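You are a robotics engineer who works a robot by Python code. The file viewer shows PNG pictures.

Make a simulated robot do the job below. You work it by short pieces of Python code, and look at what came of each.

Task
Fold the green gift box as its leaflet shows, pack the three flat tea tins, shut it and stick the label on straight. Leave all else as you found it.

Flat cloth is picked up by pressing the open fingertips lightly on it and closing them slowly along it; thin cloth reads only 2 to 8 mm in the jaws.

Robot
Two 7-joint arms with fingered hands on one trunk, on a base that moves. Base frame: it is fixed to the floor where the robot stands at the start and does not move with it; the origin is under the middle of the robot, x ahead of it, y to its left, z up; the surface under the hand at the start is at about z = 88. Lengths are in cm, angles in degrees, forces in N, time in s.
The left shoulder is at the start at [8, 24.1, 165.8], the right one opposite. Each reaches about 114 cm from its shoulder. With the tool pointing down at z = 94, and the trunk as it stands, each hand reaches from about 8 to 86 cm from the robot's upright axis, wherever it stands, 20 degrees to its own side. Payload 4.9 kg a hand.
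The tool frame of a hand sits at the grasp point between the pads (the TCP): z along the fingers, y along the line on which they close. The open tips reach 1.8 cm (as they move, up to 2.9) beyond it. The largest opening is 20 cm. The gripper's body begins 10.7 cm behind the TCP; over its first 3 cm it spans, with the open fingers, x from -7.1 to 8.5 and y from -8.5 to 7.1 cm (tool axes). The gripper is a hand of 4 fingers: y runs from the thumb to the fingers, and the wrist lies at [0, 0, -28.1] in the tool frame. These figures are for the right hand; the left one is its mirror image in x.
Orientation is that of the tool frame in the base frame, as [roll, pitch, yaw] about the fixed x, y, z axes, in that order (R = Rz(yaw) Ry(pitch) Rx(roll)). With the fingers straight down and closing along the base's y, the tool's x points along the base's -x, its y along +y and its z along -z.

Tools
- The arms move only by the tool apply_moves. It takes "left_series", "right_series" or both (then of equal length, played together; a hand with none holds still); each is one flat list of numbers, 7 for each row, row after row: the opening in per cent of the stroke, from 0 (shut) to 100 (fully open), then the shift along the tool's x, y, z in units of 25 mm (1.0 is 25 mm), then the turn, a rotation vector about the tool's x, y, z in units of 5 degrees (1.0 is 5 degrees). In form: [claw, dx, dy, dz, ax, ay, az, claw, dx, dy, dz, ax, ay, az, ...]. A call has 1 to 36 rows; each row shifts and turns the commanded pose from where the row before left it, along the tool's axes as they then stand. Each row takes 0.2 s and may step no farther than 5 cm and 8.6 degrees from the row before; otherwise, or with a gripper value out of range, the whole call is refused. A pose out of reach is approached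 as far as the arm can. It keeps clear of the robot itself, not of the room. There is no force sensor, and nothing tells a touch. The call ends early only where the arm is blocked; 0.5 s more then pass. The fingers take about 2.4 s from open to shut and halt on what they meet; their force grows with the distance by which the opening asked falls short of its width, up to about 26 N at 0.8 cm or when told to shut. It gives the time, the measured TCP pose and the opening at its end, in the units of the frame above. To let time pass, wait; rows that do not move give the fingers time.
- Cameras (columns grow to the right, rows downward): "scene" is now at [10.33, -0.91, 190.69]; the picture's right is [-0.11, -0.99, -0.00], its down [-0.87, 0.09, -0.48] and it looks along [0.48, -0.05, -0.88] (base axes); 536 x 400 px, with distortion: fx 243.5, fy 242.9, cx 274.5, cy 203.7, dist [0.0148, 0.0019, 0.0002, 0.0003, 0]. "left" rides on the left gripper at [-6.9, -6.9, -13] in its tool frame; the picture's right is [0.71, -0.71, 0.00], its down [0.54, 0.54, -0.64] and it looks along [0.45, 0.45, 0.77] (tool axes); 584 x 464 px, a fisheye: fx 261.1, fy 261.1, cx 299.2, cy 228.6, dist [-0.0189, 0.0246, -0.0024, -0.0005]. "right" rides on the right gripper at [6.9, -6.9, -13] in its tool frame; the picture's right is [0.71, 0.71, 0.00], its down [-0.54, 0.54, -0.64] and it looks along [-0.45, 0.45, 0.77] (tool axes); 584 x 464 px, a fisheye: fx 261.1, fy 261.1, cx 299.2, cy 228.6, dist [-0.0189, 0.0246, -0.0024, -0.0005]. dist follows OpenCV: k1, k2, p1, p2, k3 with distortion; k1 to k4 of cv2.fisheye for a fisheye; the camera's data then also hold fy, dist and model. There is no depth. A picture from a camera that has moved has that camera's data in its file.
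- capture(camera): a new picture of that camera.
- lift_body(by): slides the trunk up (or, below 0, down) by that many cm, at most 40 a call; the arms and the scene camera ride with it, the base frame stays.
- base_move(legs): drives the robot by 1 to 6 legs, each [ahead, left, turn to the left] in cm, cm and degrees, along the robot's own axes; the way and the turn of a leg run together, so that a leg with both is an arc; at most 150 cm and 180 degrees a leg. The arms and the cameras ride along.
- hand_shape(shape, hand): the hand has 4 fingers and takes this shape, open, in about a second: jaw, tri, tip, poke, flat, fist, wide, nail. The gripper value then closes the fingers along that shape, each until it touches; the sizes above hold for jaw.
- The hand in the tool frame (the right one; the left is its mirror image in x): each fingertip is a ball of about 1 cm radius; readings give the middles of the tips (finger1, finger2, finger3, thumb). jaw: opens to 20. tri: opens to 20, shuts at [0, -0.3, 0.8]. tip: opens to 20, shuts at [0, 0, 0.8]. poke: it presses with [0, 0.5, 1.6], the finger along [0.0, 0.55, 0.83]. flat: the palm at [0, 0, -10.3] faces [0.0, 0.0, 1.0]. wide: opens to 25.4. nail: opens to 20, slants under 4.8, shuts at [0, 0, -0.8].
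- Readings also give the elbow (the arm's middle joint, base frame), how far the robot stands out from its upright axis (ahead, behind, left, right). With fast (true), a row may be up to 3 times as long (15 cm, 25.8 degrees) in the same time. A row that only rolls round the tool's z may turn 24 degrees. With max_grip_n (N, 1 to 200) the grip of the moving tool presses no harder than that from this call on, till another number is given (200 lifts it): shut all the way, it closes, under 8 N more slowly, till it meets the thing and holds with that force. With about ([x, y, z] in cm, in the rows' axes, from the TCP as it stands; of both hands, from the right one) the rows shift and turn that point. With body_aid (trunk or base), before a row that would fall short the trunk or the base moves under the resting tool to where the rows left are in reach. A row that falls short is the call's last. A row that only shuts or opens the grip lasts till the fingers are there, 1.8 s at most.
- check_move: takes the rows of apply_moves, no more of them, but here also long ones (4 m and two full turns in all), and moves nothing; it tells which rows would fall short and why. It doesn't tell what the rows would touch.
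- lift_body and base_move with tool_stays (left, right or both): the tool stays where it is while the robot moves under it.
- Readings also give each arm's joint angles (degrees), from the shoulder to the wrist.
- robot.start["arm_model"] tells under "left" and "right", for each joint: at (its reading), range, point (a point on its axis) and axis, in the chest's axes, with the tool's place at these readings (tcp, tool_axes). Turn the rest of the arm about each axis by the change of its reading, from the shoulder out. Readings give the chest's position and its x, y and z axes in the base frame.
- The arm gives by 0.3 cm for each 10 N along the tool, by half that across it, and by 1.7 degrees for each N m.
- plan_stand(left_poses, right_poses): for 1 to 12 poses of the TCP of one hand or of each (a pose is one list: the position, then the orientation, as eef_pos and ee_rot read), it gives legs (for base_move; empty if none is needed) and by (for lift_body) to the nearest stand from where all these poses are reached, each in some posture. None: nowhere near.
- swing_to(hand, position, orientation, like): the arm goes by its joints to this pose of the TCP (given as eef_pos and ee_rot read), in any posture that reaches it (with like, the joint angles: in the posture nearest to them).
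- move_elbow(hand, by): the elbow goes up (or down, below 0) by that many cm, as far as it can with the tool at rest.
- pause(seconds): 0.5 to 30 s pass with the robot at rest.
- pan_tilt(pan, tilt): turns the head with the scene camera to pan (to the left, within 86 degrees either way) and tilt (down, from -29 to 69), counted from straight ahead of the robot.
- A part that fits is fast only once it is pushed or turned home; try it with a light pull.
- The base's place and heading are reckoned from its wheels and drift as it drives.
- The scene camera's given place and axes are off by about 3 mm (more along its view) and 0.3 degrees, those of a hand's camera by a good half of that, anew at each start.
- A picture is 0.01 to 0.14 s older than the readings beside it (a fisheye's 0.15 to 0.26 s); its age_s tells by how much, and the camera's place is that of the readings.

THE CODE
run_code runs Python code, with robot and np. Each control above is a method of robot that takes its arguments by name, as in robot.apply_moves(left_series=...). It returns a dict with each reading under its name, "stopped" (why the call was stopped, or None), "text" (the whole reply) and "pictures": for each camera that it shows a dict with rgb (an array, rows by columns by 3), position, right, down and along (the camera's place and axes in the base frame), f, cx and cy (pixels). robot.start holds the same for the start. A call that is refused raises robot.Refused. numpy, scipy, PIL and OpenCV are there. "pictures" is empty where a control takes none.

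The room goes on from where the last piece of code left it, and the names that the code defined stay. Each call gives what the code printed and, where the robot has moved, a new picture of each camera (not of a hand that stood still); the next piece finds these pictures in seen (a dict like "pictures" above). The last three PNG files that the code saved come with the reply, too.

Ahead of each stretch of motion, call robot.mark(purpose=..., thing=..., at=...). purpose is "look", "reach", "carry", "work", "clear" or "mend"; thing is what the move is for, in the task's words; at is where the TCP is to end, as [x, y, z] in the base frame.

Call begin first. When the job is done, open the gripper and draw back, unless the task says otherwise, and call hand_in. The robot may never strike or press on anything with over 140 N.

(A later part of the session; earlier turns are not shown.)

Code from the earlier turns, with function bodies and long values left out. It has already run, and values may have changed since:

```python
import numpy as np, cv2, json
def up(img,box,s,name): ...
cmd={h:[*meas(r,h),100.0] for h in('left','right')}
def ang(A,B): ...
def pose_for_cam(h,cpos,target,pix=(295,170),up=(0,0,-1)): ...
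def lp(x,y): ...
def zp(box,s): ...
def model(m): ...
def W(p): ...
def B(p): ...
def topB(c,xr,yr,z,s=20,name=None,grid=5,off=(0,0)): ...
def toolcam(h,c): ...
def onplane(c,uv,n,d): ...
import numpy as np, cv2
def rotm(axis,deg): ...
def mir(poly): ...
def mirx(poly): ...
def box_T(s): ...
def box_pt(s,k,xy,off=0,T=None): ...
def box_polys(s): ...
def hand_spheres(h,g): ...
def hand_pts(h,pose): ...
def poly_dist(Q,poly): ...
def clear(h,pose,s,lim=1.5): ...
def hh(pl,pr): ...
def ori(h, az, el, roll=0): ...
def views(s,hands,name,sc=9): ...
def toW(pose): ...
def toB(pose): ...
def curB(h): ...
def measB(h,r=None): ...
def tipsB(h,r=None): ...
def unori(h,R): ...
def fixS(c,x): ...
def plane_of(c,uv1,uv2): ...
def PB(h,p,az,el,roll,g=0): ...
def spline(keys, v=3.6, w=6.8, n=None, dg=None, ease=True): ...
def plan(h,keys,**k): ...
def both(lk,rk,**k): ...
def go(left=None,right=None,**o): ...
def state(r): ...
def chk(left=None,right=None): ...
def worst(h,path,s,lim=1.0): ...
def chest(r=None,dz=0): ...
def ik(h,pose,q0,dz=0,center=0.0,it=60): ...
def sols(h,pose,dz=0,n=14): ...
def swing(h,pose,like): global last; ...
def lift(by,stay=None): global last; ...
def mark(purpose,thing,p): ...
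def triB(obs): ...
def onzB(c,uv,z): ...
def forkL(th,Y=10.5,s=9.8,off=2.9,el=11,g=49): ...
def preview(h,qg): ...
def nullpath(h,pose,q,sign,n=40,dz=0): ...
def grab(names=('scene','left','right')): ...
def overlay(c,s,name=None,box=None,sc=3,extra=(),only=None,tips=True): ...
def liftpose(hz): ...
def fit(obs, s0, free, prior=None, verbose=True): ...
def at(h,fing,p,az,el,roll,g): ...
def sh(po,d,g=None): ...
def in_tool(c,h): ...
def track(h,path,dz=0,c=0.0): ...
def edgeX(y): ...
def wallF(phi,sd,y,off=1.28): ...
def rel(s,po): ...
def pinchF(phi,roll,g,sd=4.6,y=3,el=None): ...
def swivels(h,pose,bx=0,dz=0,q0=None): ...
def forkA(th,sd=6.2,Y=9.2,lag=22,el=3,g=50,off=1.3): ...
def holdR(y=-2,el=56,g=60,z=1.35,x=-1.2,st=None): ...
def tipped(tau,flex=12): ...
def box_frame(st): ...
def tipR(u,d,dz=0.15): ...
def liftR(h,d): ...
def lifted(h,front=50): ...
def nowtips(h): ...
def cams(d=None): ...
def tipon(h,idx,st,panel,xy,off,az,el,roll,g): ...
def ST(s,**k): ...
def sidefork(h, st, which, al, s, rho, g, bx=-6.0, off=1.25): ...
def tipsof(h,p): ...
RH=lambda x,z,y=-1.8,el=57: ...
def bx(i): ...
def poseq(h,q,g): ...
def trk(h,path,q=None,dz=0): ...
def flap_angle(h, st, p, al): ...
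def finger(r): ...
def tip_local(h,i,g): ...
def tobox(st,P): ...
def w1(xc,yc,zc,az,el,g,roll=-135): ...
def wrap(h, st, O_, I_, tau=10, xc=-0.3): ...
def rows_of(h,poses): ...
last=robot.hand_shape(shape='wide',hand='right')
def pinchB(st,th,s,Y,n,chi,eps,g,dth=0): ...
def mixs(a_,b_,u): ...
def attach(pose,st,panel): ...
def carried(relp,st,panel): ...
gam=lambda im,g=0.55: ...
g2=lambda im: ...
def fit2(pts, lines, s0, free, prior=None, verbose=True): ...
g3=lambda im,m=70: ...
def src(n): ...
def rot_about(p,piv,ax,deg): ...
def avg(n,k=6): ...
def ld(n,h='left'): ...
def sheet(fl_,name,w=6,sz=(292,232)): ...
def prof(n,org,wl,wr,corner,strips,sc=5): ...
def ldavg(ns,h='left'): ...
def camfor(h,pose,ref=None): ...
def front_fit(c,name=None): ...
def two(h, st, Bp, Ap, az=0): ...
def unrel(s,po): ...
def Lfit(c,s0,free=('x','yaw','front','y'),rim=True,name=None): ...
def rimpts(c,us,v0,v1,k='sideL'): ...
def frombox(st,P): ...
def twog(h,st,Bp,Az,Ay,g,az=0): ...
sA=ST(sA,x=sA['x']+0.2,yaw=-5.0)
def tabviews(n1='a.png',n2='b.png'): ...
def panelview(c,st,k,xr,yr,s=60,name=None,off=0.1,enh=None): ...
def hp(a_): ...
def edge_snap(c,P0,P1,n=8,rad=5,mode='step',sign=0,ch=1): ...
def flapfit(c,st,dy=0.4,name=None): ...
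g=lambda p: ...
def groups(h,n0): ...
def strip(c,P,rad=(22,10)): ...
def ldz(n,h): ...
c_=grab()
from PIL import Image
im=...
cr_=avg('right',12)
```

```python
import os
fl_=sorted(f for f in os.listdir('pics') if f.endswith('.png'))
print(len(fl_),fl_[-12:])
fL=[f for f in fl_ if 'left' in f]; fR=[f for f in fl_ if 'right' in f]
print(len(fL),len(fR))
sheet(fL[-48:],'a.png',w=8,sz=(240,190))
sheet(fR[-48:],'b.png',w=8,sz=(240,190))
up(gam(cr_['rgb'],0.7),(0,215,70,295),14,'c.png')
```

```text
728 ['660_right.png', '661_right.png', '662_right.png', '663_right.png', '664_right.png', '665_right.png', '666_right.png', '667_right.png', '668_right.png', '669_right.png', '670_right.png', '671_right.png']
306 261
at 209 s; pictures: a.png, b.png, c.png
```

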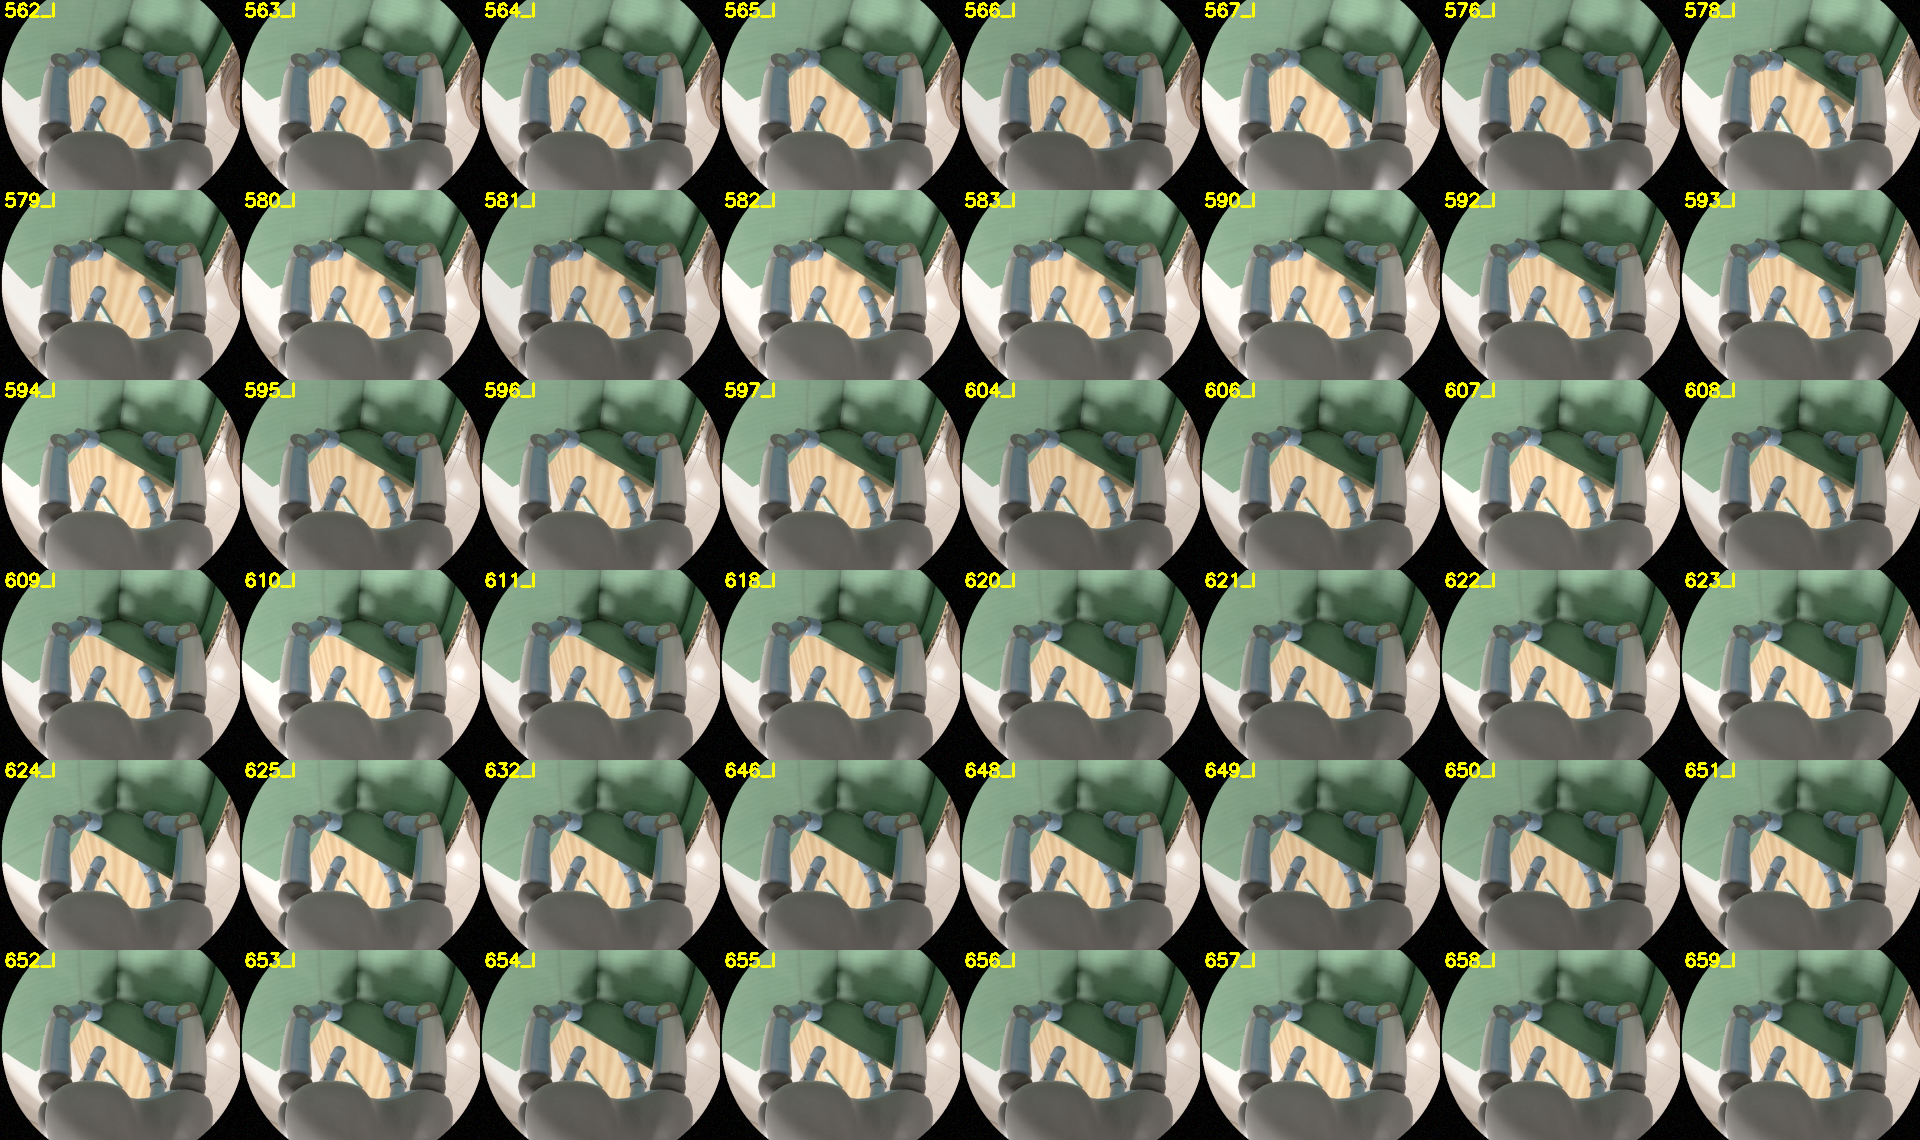

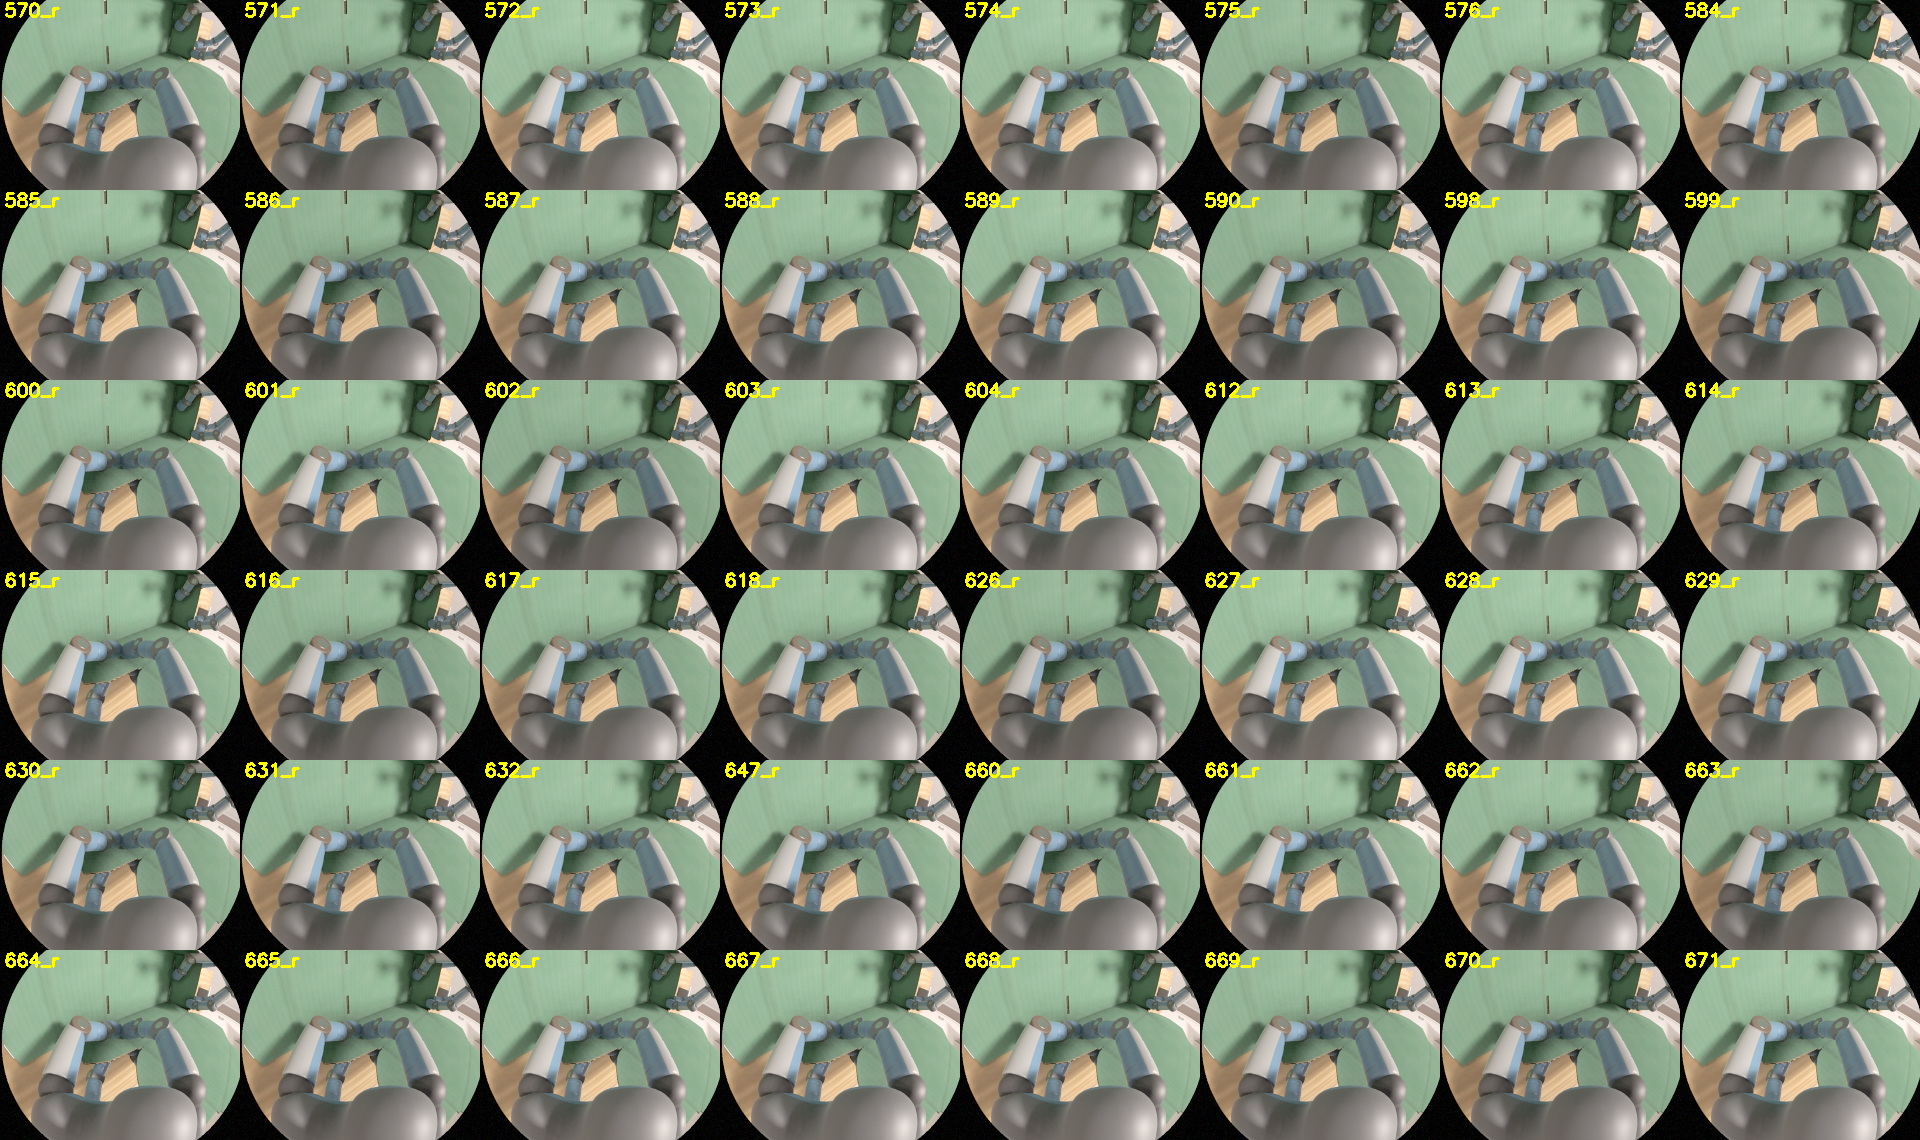

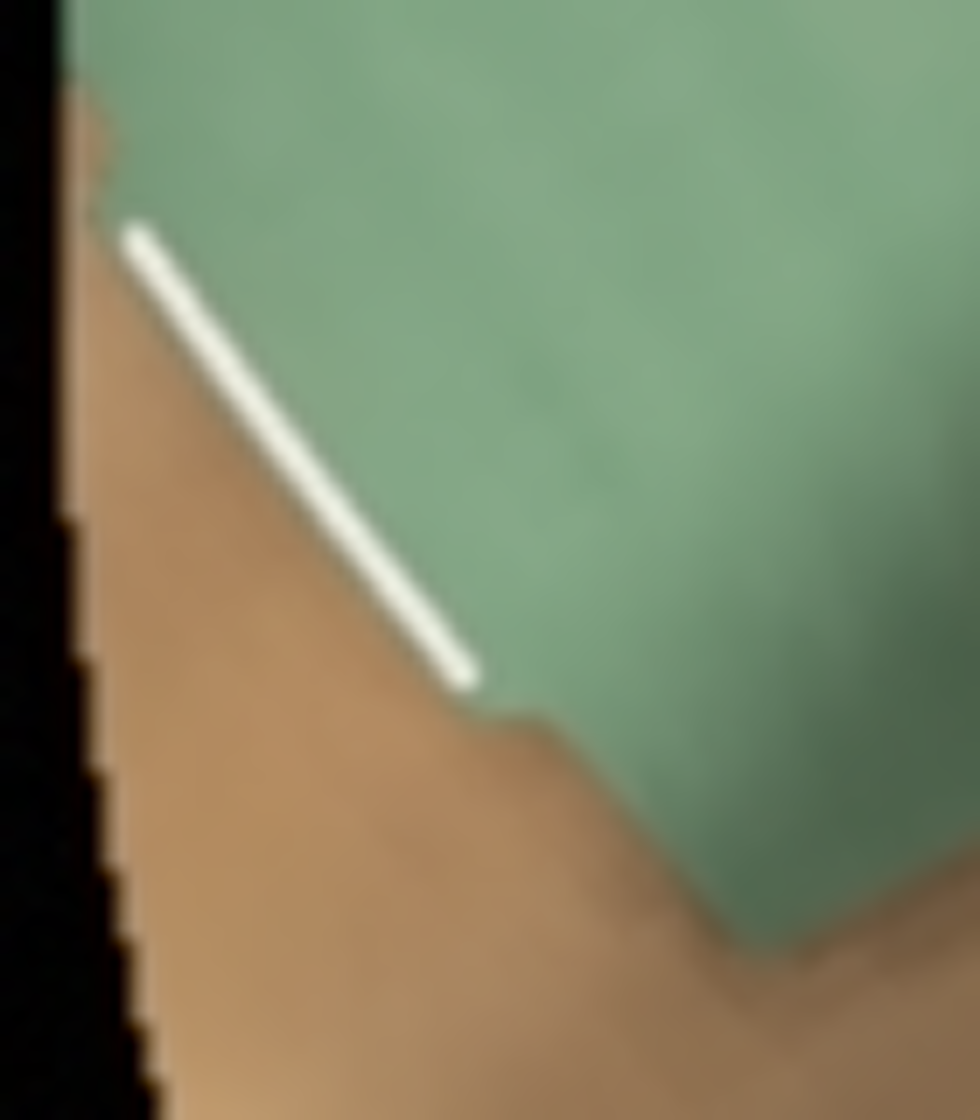

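```python
def grp(h):
    ns=[int(f[:3]) for f in fl_ if h in f]; G=[]
    for n in ns:
        d=json.load(open(f'pics/{n:03d}_{h}.json'))
        G.append((n,np.array(d['position'])))
    return G
GL=grp('left'); print([ (n,B(p).round(1).tolist()) for i,(n,p) in enumerate(GL) if i==0 or np.linalg.norm(p-GL[i-1][1])>0.03][-40:])
print([n for n,_ in grp('right')][-120:])
```

```text
[(153, [-9.5, 17.1, 19.4]), (164, [-32.4, 22.9, 9.5]), (172, [-27.3, 15.2, 15.6]), (177, [-27.7, 9.4, 3.0]), (182, [-32.0, 12.7, 23.7]), (211, [-9.3, 34.7, 18.7]), (216, [-9.3, 34.7, 18.7]), (218, [-9.3, 34.7, 18.7]), (226, [-9.3, 34.7, 18.8]), (233, [-9.2, 34.6, 18.8]), (242, [-9.3, 34.7, 18.8]), (249, [-9.2, 34.6, 18.8]), (256, [-6.8, 8.4, 24.7]), (261, [-8.5, 2.9, 23.7]), (266, [-8.7, 1.4, 23.0]), (271, [-8.7, 1.2, 23.7]), (276, [-9.9, -4.4, 17.1]), (281, [-9.5, -3.1, 15.5]), (316, [-9.7, -1.6, 17.1]), (329, [-9.7, -2.9, 15.5]), (339, [-9.6, -2.9, 15.9]), (356, [-9.4, -3.5, 15.4]), (366, [-9.4, -3.3, 15.8]), (402, [-9.4, -0.8, 15.9]), (413, [-9.4, -2.9, 15.9]), (421, [-9.4, -0.7, 15.6]), (429, [-9.4, -2.2, 15.5]), (442, [-9.5, -1.0, 15.3]), (444, [-9.5, -1.0, 15.3]), (447, [-9.3, -1.2, 15.8]), (460, [-8.6, -1.0, 15.1]), (476, [-15.2, 1.3, 17.0]), (506, [-14.4, 2.6, 17.3]), (524, [-14.4, 2.5, 16.4]), (542, [-14.5, 2.8, 16.2]), (560, [-14.1, 2.2, 16.8]), (578, [-14.2, 3.0, 17.4]), (592, [-14.4, 2.9, 16.5]), (606, [-14.2, 2.7, 16.0]), (620, [-14.1, 1.4, 15.5])]
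[399, 400, 408, 409, 410, 411, 419, 427, 435, 436, 437, 438, 443, 444, 448, 449, 453, 456, 461, 462, 463, 464, 465, 466, 467, 468, 469, 470, 480, 481, 482, 483, 484, 495, 496, 497, 498, 499, 500, 501, 502, 503, 504, 514, 515, 516, 517, 518, 519, 520, 521, 522, 532, 533, 534, 535, 536, 537, 538, 539, 540, 550, 551, 552, 553, 554, 555, 556, 557, 558, 568, 569, 570, 571, 572, 573, 574, 575, 576, 584, 585, 586, 587, 588, 589, 590, 598, 599, 600, 601, 602, 603, 604, 612, 613, 614, 615, 616, 617, 618, 626, 627, 628, 629, 630, 631, 632, 647, 660, 661, 662, 663, 664, 665, 666, 667, 668, 669, 670, 671]
at 209 s; pictures: none, as the robot has not moved
```

```python
groups=[[408,409,410,411],[435,436,437,438],list(range(461,471)),list(range(480,485)),list(range(495,505)),list(range(514,523)),list(range(532,541)),list(range(550,559)),list(range(568,577)),list(range(584,591)),list(range(598,605)),list(range(612,619)),list(range(626,633))]
tiles=[]
for G_ in groups:
    c=ldavg(G_,'right'); im=g3(c['rgb'],60)[0:160,385:505]
    t=np.rot90(cv2.resize(im,None,fx=4,fy=4,interpolation=cv2.INTER_CUBIC)).copy(); cv2.putText(t,str(G_[0]),(4,470),0,0.8,(255,0,0),2); tiles.append(t)
while len(tiles)%3: tiles.append(np.zeros_like(tiles[0]))
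Image.fromarray(np.vstack([np.hstack(tiles[i:i+3]) for i in range(0,9,3)])).save('a.png')
Image.fromarray(np.vstack([np.hstack(tiles[i:i+3]) for i in range(9,len(tiles),3)])).save('b.png')
```

```text
at 209 s; pictures: a.png, b.png
```

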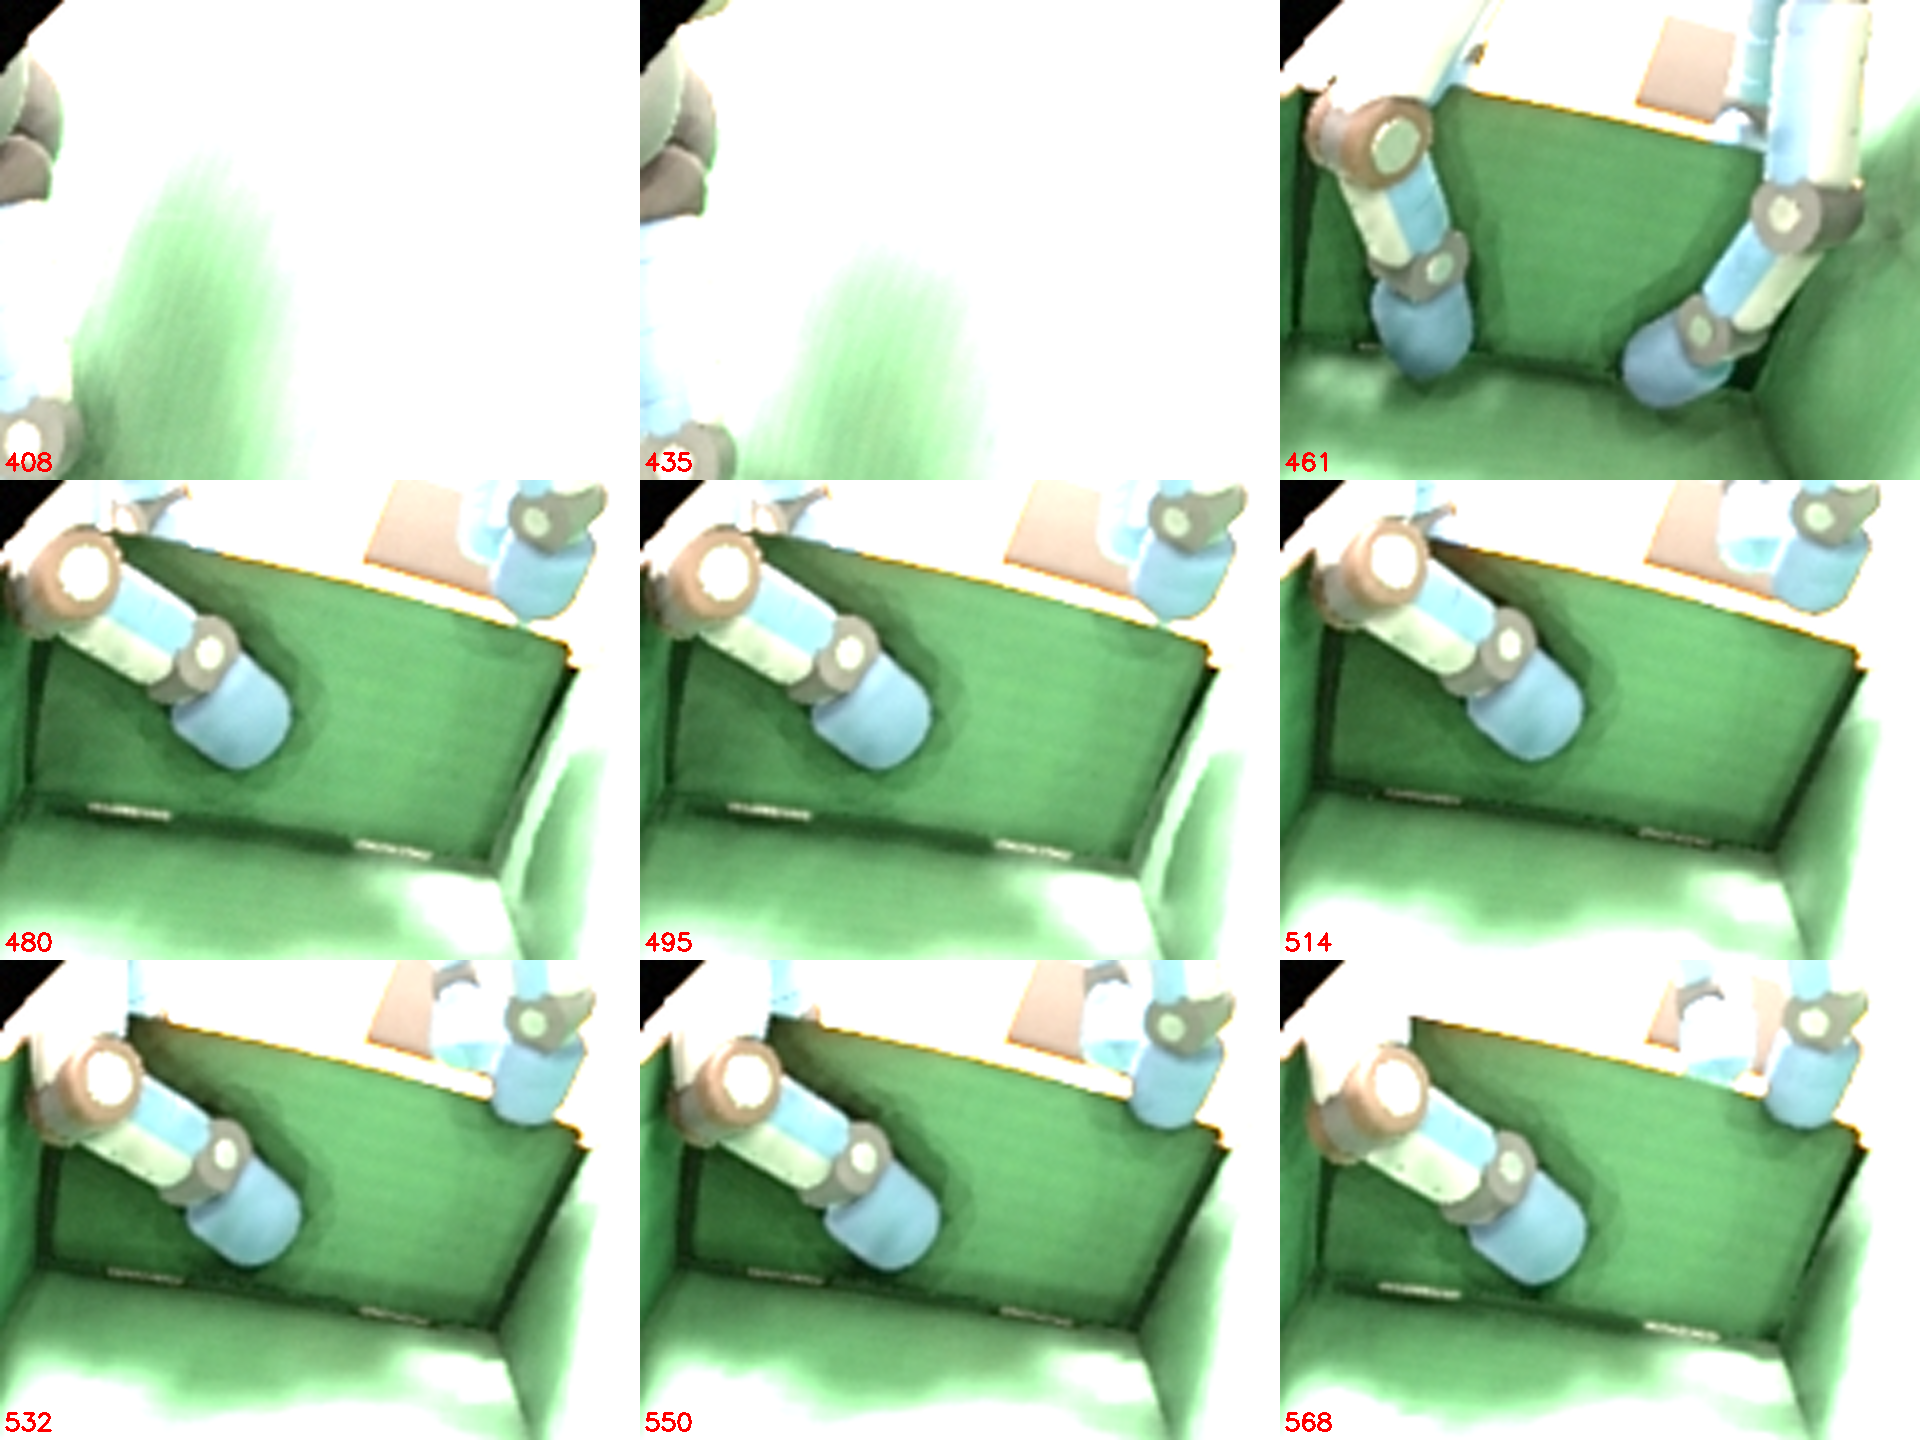

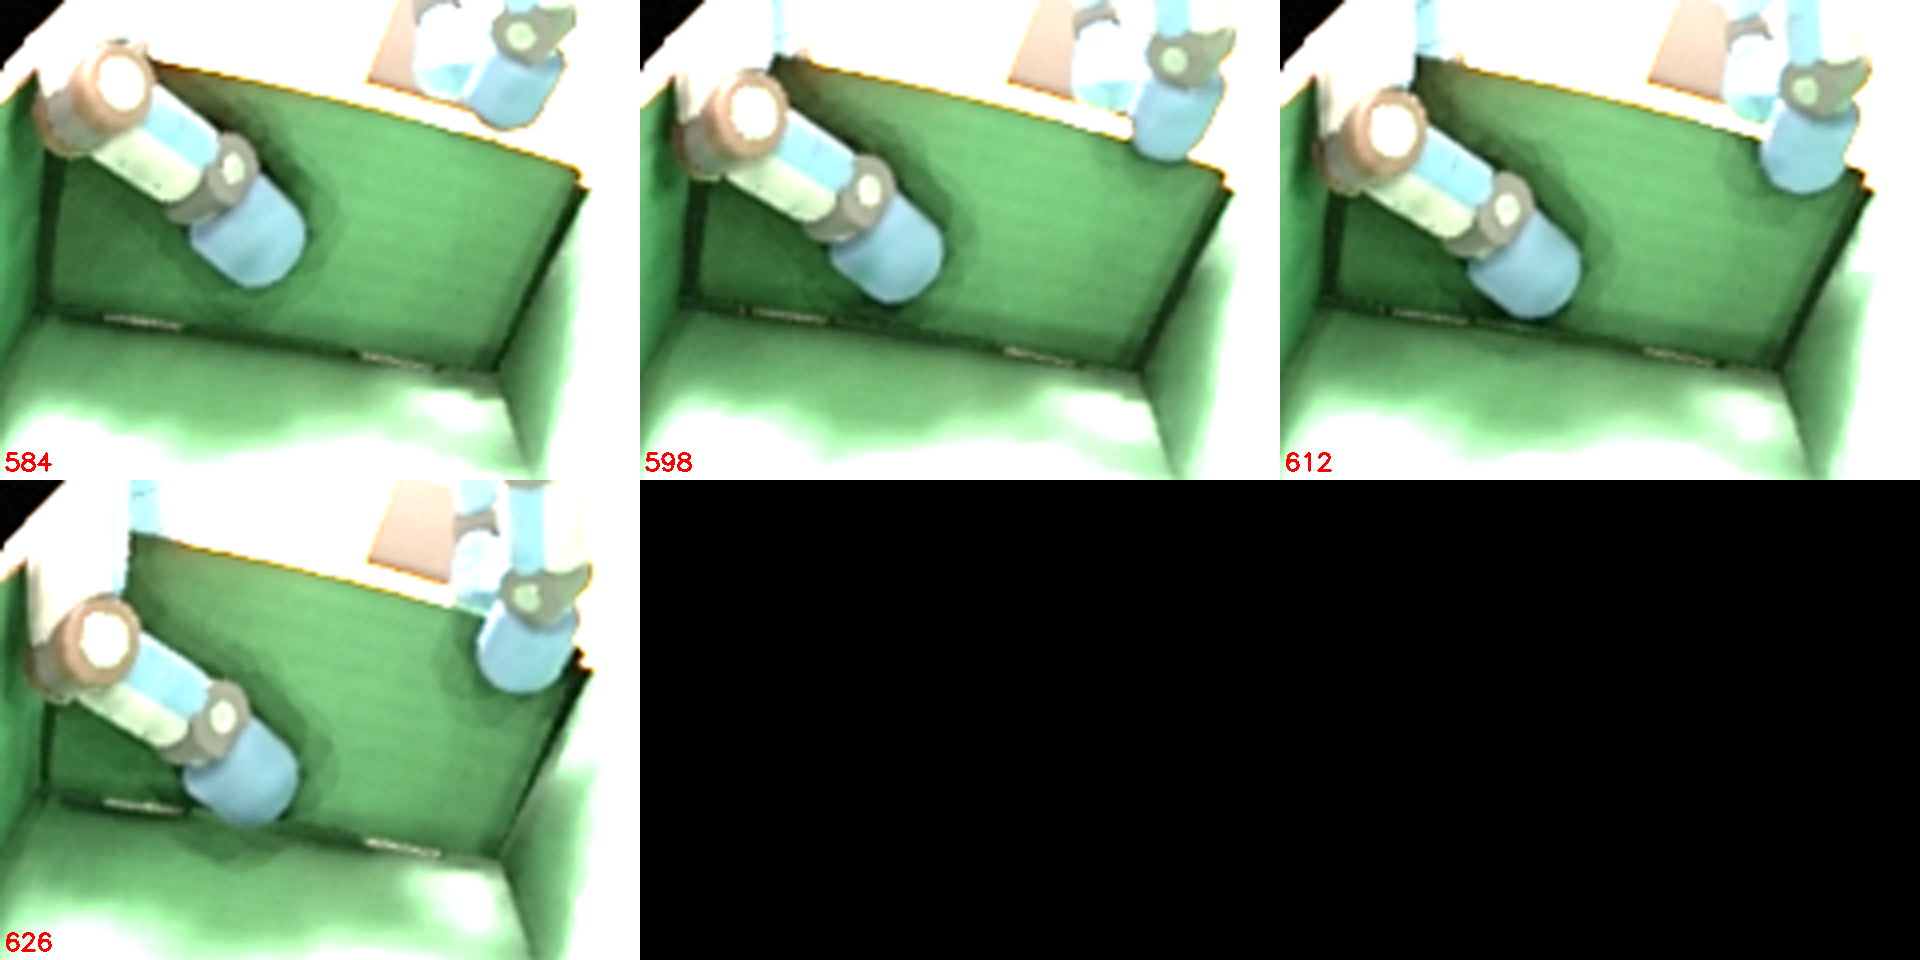

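```python
tiles=[];t2=[]
for G_ in groups[3:]:
    c=ldavg(G_,'right'); im=gam(c['rgb'],0.5)[130:160,450:475]
    t=np.rot90(cv2.resize(im,None,fx=13,fy=13,interpolation=cv2.INTER_CUBIC)).copy(); cv2.putText(t,str(G_[0]),(4,300),0,0.8,(255,0,0),2); tiles.append(t)
    im=g3(c['rgb'],45)[0:135,405:432]
    t=np.rot90(cv2.resize(im,None,fx=7,fy=7,interpolation=cv2.INTER_CUBIC)).copy(); cv2.putText(t,str(G_[0]),(4,180),0,0.8,(255,0,0),2); t2.append(t)
Image.fromarray(np.vstack([np.hstack(tiles[i:i+5]) for i in range(0,10,5)])).save('a.png')
Image.fromarray(np.vstack([np.hstack(t2[i:i+2]) for i in range(0,10,2)])).save('b.png')
```

```text
at 209 s; pictures: a.png, b.png
```

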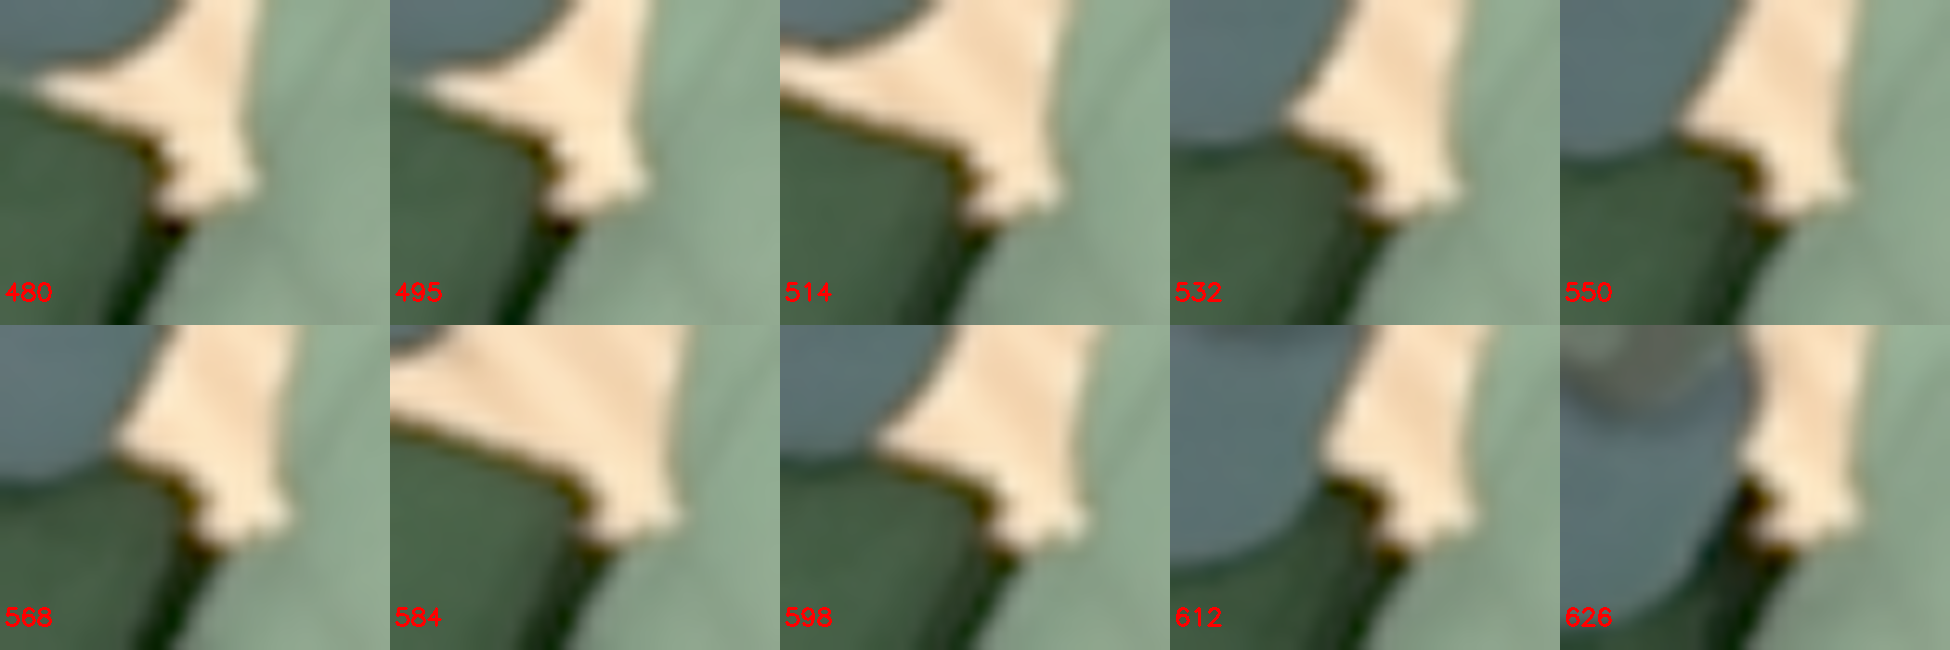

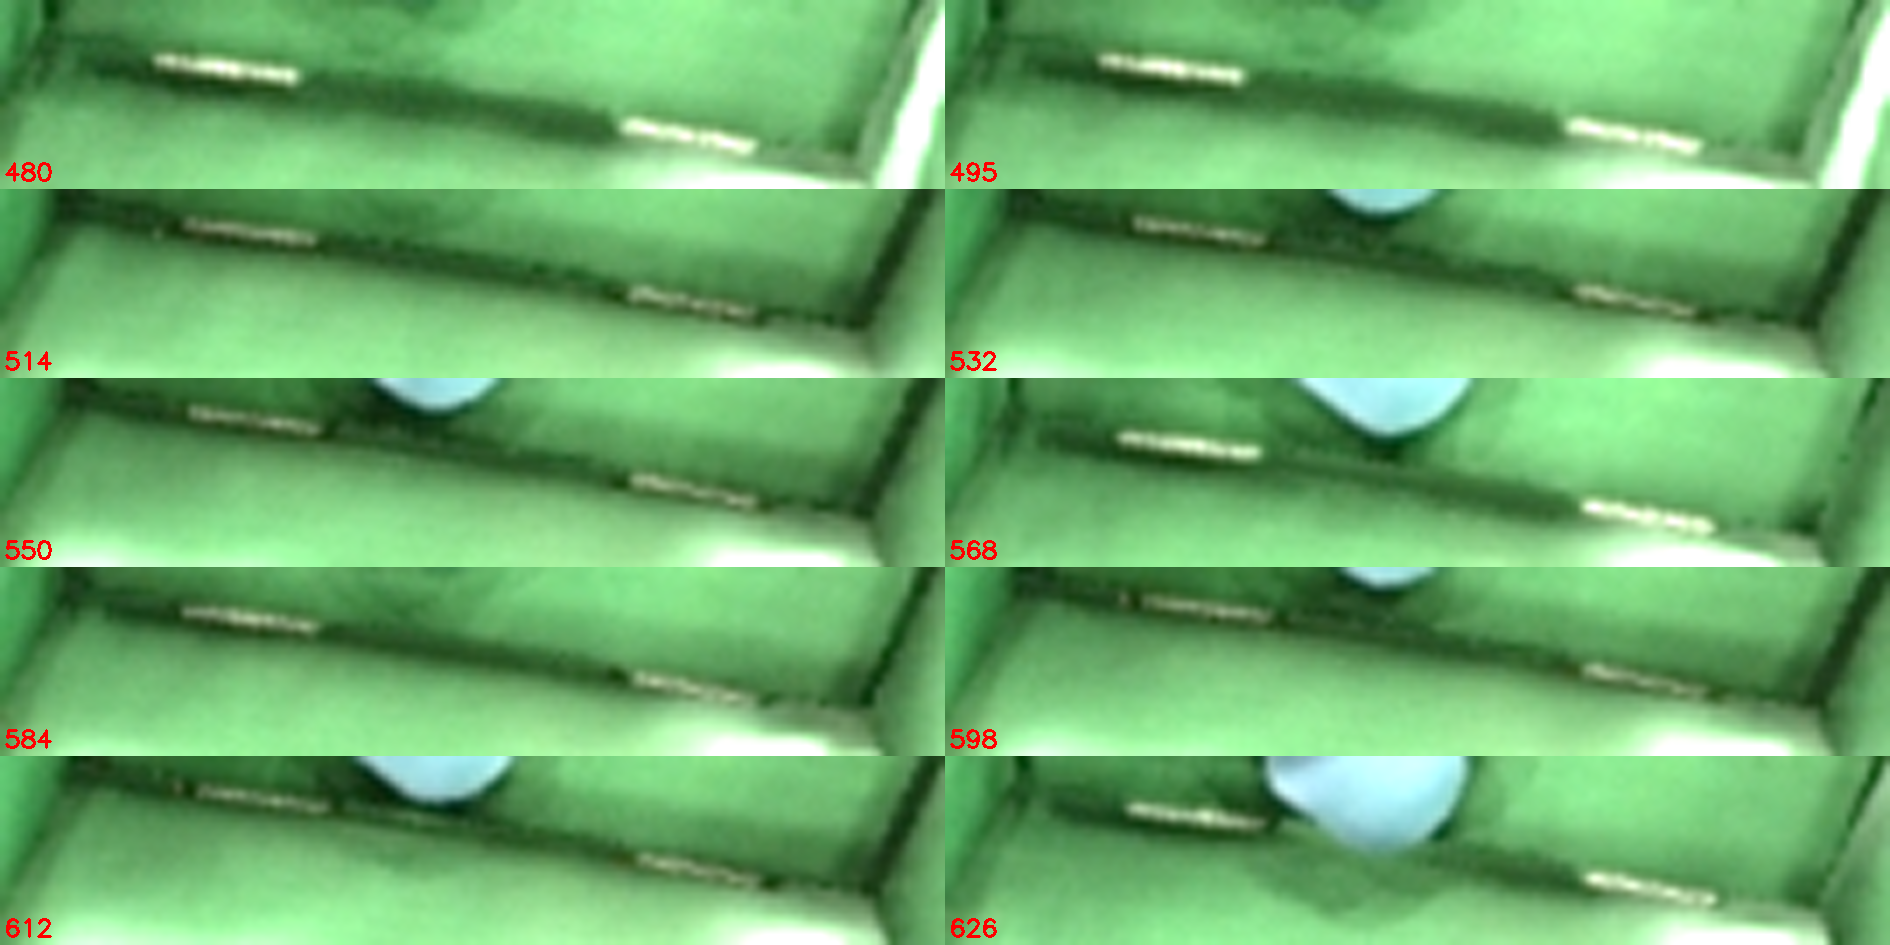

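```python
for nm in ('K7','K8','K9','K10','K11'):
    if nm in globals():
        k=globals()[nm]; print(nm,unori('left',k[1]),k[2],tobox(sA,tipsof('left',k)).round(2).tolist())
sC=ST(sA,y=sA['y']+0.6,rimL=90,inL=90)
for az_ in (0,10,20,-10,-20):
    k=twog('left',sA,(-0.4,10.95,3.3),8.7,12.15,46,az_)
    C_,r_=hand_pts('left',k); Q=tobox(sA,C_)
    print(az_,unori('left',k[1]),'thumb chain y+r',(Q[42:56,1]+r_[42:56]).round(2)[[0,3,5,7,9,11,13]],'z',Q[42:56,2].round(1)[[0,3,5,7,9,11,13]],clear('left',k,sC,1.0))
print(cmd['right'][2],unori('right',curB('right')[1]),curB('right')[0])
```

```text
K7 [-5.  47.6 79.6] 46.0 [[5.05, 12.05, 9.45], [4.0, 19.84, 8.49], [-1.76, 18.41, 3.24], [-0.7, 10.62, 4.2]]
K8 [-5.  48.2 84.6] 46.0 [[5.18, 11.75, 9.35], [4.62, 19.63, 8.85], [-1.26, 18.88, 3.6], [-0.7, 11.0, 4.1]]
K9 [-5.  48.7 84.7] 46.0 [[5.23, 11.68, 8.1], [4.68, 19.57, 7.62], [-1.25, 18.84, 2.42], [-0.7, 10.95, 2.9]]
K10 [-5.  48.9 87.5] 46.0 [[5.26, 11.6, 7.55], [5.0, 19.51, 7.32], [-0.96, 19.16, 2.12], [-0.7, 11.25, 2.35]]
K11 [-5.  49.9 88.2] 46.00000000000001 [[5.65, 10.0, 7.6], [5.46, 17.92, 7.44], [-0.59, 17.67, 2.34], [-0.4, 9.75, 2.5]]
0 [-5.  46.4 81.3] thumb chain y+r [12.04 10.69  9.79  9.99 10.48 10.97 11.95] z [11.7  8.6  6.6  5.7  4.1  3.8  3.3] {'front': (0.34, 45), 'earBL': (0.38, 41), 'earFL': (0.23, 55), 'sideL': (0.03, 41), 'rimL': (-0.03, 41), 'inL': (-0.18, 55)}
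10 [ 5.9 47.  89.2] thumb chain y+r [10.53  9.62  9.02  9.39 10.22 10.8  11.95] z [11.8  8.6  6.4  5.6  4.   3.8  3.3] {'front': (0.53, 45), 'earBL': (0.38, 41), 'earFL': (0.23, 55), 'sideL': (0.03, 41), 'rimL': (-0.03, 41), 'inL': (-0.18, 55)}
20 [17.6 46.5 97.7] thumb chain y+r [ 8.95  8.53  8.25  8.79  9.97 10.63 11.95] z [11.7  8.4  6.2  5.4  3.9  3.7  3.3] {'front': (0.81, 45), 'earBL': (0.38, 41), 'earFL': (0.23, 55), 'sideL': (0.03, 41), 'rimL': (-0.03, 41), 'inL': (-0.18, 55)}
-10 [-15.1  44.8  74.1] thumb chain y+r [13.49 11.74 10.57 10.6  10.76 11.16 11.95] z [11.5  8.6  6.6  5.8  4.2  3.9  3.3] {'front': (0.18, 45), 'earBL': (0.38, 41), 'earFL': (0.23, 55), 'sideL': (0.03, 41), 'rimL': (-0.03, 41), 'inL': (-0.18, 55), 'table': (0.76, 13)}
-20 [-24.5  42.5  67.6] thumb chain y+r [14.92 12.79 11.36 11.23 11.05 11.35 11.95] z [11.1  8.4  6.6  5.8  4.2  3.9  3.3] {'front': (0.02, 45), 'earBL': (0.38, 41), 'earFL': (0.08, 45), 'sideL': (-0.07, 45), 'rimL': (-0.45, 45), 'inL': (-0.45, 45), 'table': (0.07, 13)}
0.0 [ 80.5  50.5 -93.5] [ -1.19066895 -15.24577774   4.28342179]
at 209 s; pictures: none, as the robot has not moved
```

```python
M0=twog('left',sA,(0.2,9.9,3.6),8.75,10.2,42,0)
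M1=twog('left',sA,(0.7,10.5,4.55),9.45,11.2,39,4)
M2=twog('left',sA,(0.9,11.05,4.3),9.1,12.15,38,7)
M3=sh(M2,(0,0,-0.55))
for k in (M0,M1,M2,M3): print(unori('left',k[1]),tobox(sA,tipsof('left',k)).round(2).tolist(),clear('left',k,sC,0.8))
pl=spline([curB('left'),M0,M1,M2,M3],v=0.7,w=3)
Rr=rot_about(curB('right'),frombox(sA,(7.6,0,0.2)),rotm((0,0,1),sA['yaw'])@np.array([0,-1.,0]),1.5)
pr=spline([curB('right'),Rr],n=len(pl))
print(len(pl),Rr[0]-curB('right')[0]); chk(pl,pr)
```

```text
[-5.  45.5 87.7] [[5.44, 10.2, 8.75], [5.23, 17.55, 8.54], [-0.01, 17.25, 3.39], [0.2, 9.9, 3.6]] {'front': (0.5, 45)}
[-1.  44.9 87. ] [[5.55, 11.2, 9.45], [4.81, 18.09, 9.2], [-0.04, 17.39, 4.3], [0.7, 10.5, 4.55]] {'earBL': (0.67, 55), 'inL': (0.27, 55)}
[ 2.  44.8 85.6] [[5.57, 12.15, 9.1], [4.38, 18.82, 8.73], [-0.29, 17.72, 3.93], [0.9, 11.05, 4.3]] {'earBL': (0.12, 55), 'sideL': (0.37, 55), 'rimL': (0.37, 41), 'inL': (-0.28, 55)}
[ 2.  44.8 85.6] [[5.57, 12.15, 8.55], [4.38, 18.82, 8.18], [-0.29, 17.72, 3.38], [0.9, 11.05, 3.75]] {'earBL': (0.12, 55), 'sideL': (-0.12, 41), 'rimL': (-0.18, 41), 'inL': (-0.28, 55)}
6 [-0.10663033  0.00932895  0.00976299]
every row is in reach
left fingertips at the last pose, as now bent (base frame): [[67.5, 7.3, 96.8], [65.1, 14.6, 96.3], [60.0, 12.6, 90.8], [62.4, 5.1, 91.2]]
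right fingertips at the last pose, as now bent (base frame): [[71.8, -14.9, 92.7], [73.5, -14.7, 92.8], [73.6, -15.9, 91.7], [71.8, -16.2, 91.4]]
at 209 s; pictures: scene
```

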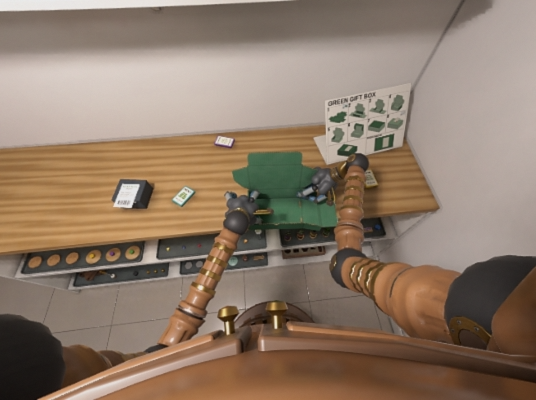

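```python
mark('work','left inner wall of the gift box',M3[0])
pl=spline([curB('left'),M0,M1,M2,M3],v=0.6,w=3); pr=spline([curB('right'),Rr],n=len(pl))
r=go(pl,pr)
print('tips',tobox(sA,tipsB('left')).round(2).tolist())
cl_=avg('left',8); cr_=avg('right',8)
def wallview(name='a.png'):
    im=g3(cr_['rgb'],60)[0:165,385:505]; t=np.rot90(cv2.resize(im,None,fx=7,fy=7,interpolation=cv2.INTER_CUBIC)).copy(); Image.fromarray(t).save(name)
wallview(); up(gam(cl_['rgb'],0.5),(150,70,520,330),4,'b.png')
```

```text
t 211.5 stopped None chest z 160.92
left [-4.92 11.19  6.74] [ 1.3 44.2 85.2] gap 7.55 err [-0.09 -0.17  0.21] 0.8 elbow [-60.  33.  28.] q [-40.7, -10.8, 10.0, 103.8, -26.7, -55.8, 91.4]
right [ -1.49 -15.11   4.43] [ 79.5  48.2 -94.8] gap 3.09 err [-0.19  0.13  0.14] 2.3 elbow [-43. -19.  31.] q [-10.9, 15.2, 33.0, 75.7, 32.8, -96.6, -59.5]
tips [[5.6, 11.88, 8.93], [4.37, 18.69, 8.35], [-0.23, 17.5, 3.57], [0.89, 10.88, 3.92]]
at 211 s; pictures: scene, left, a.png, b.png
```

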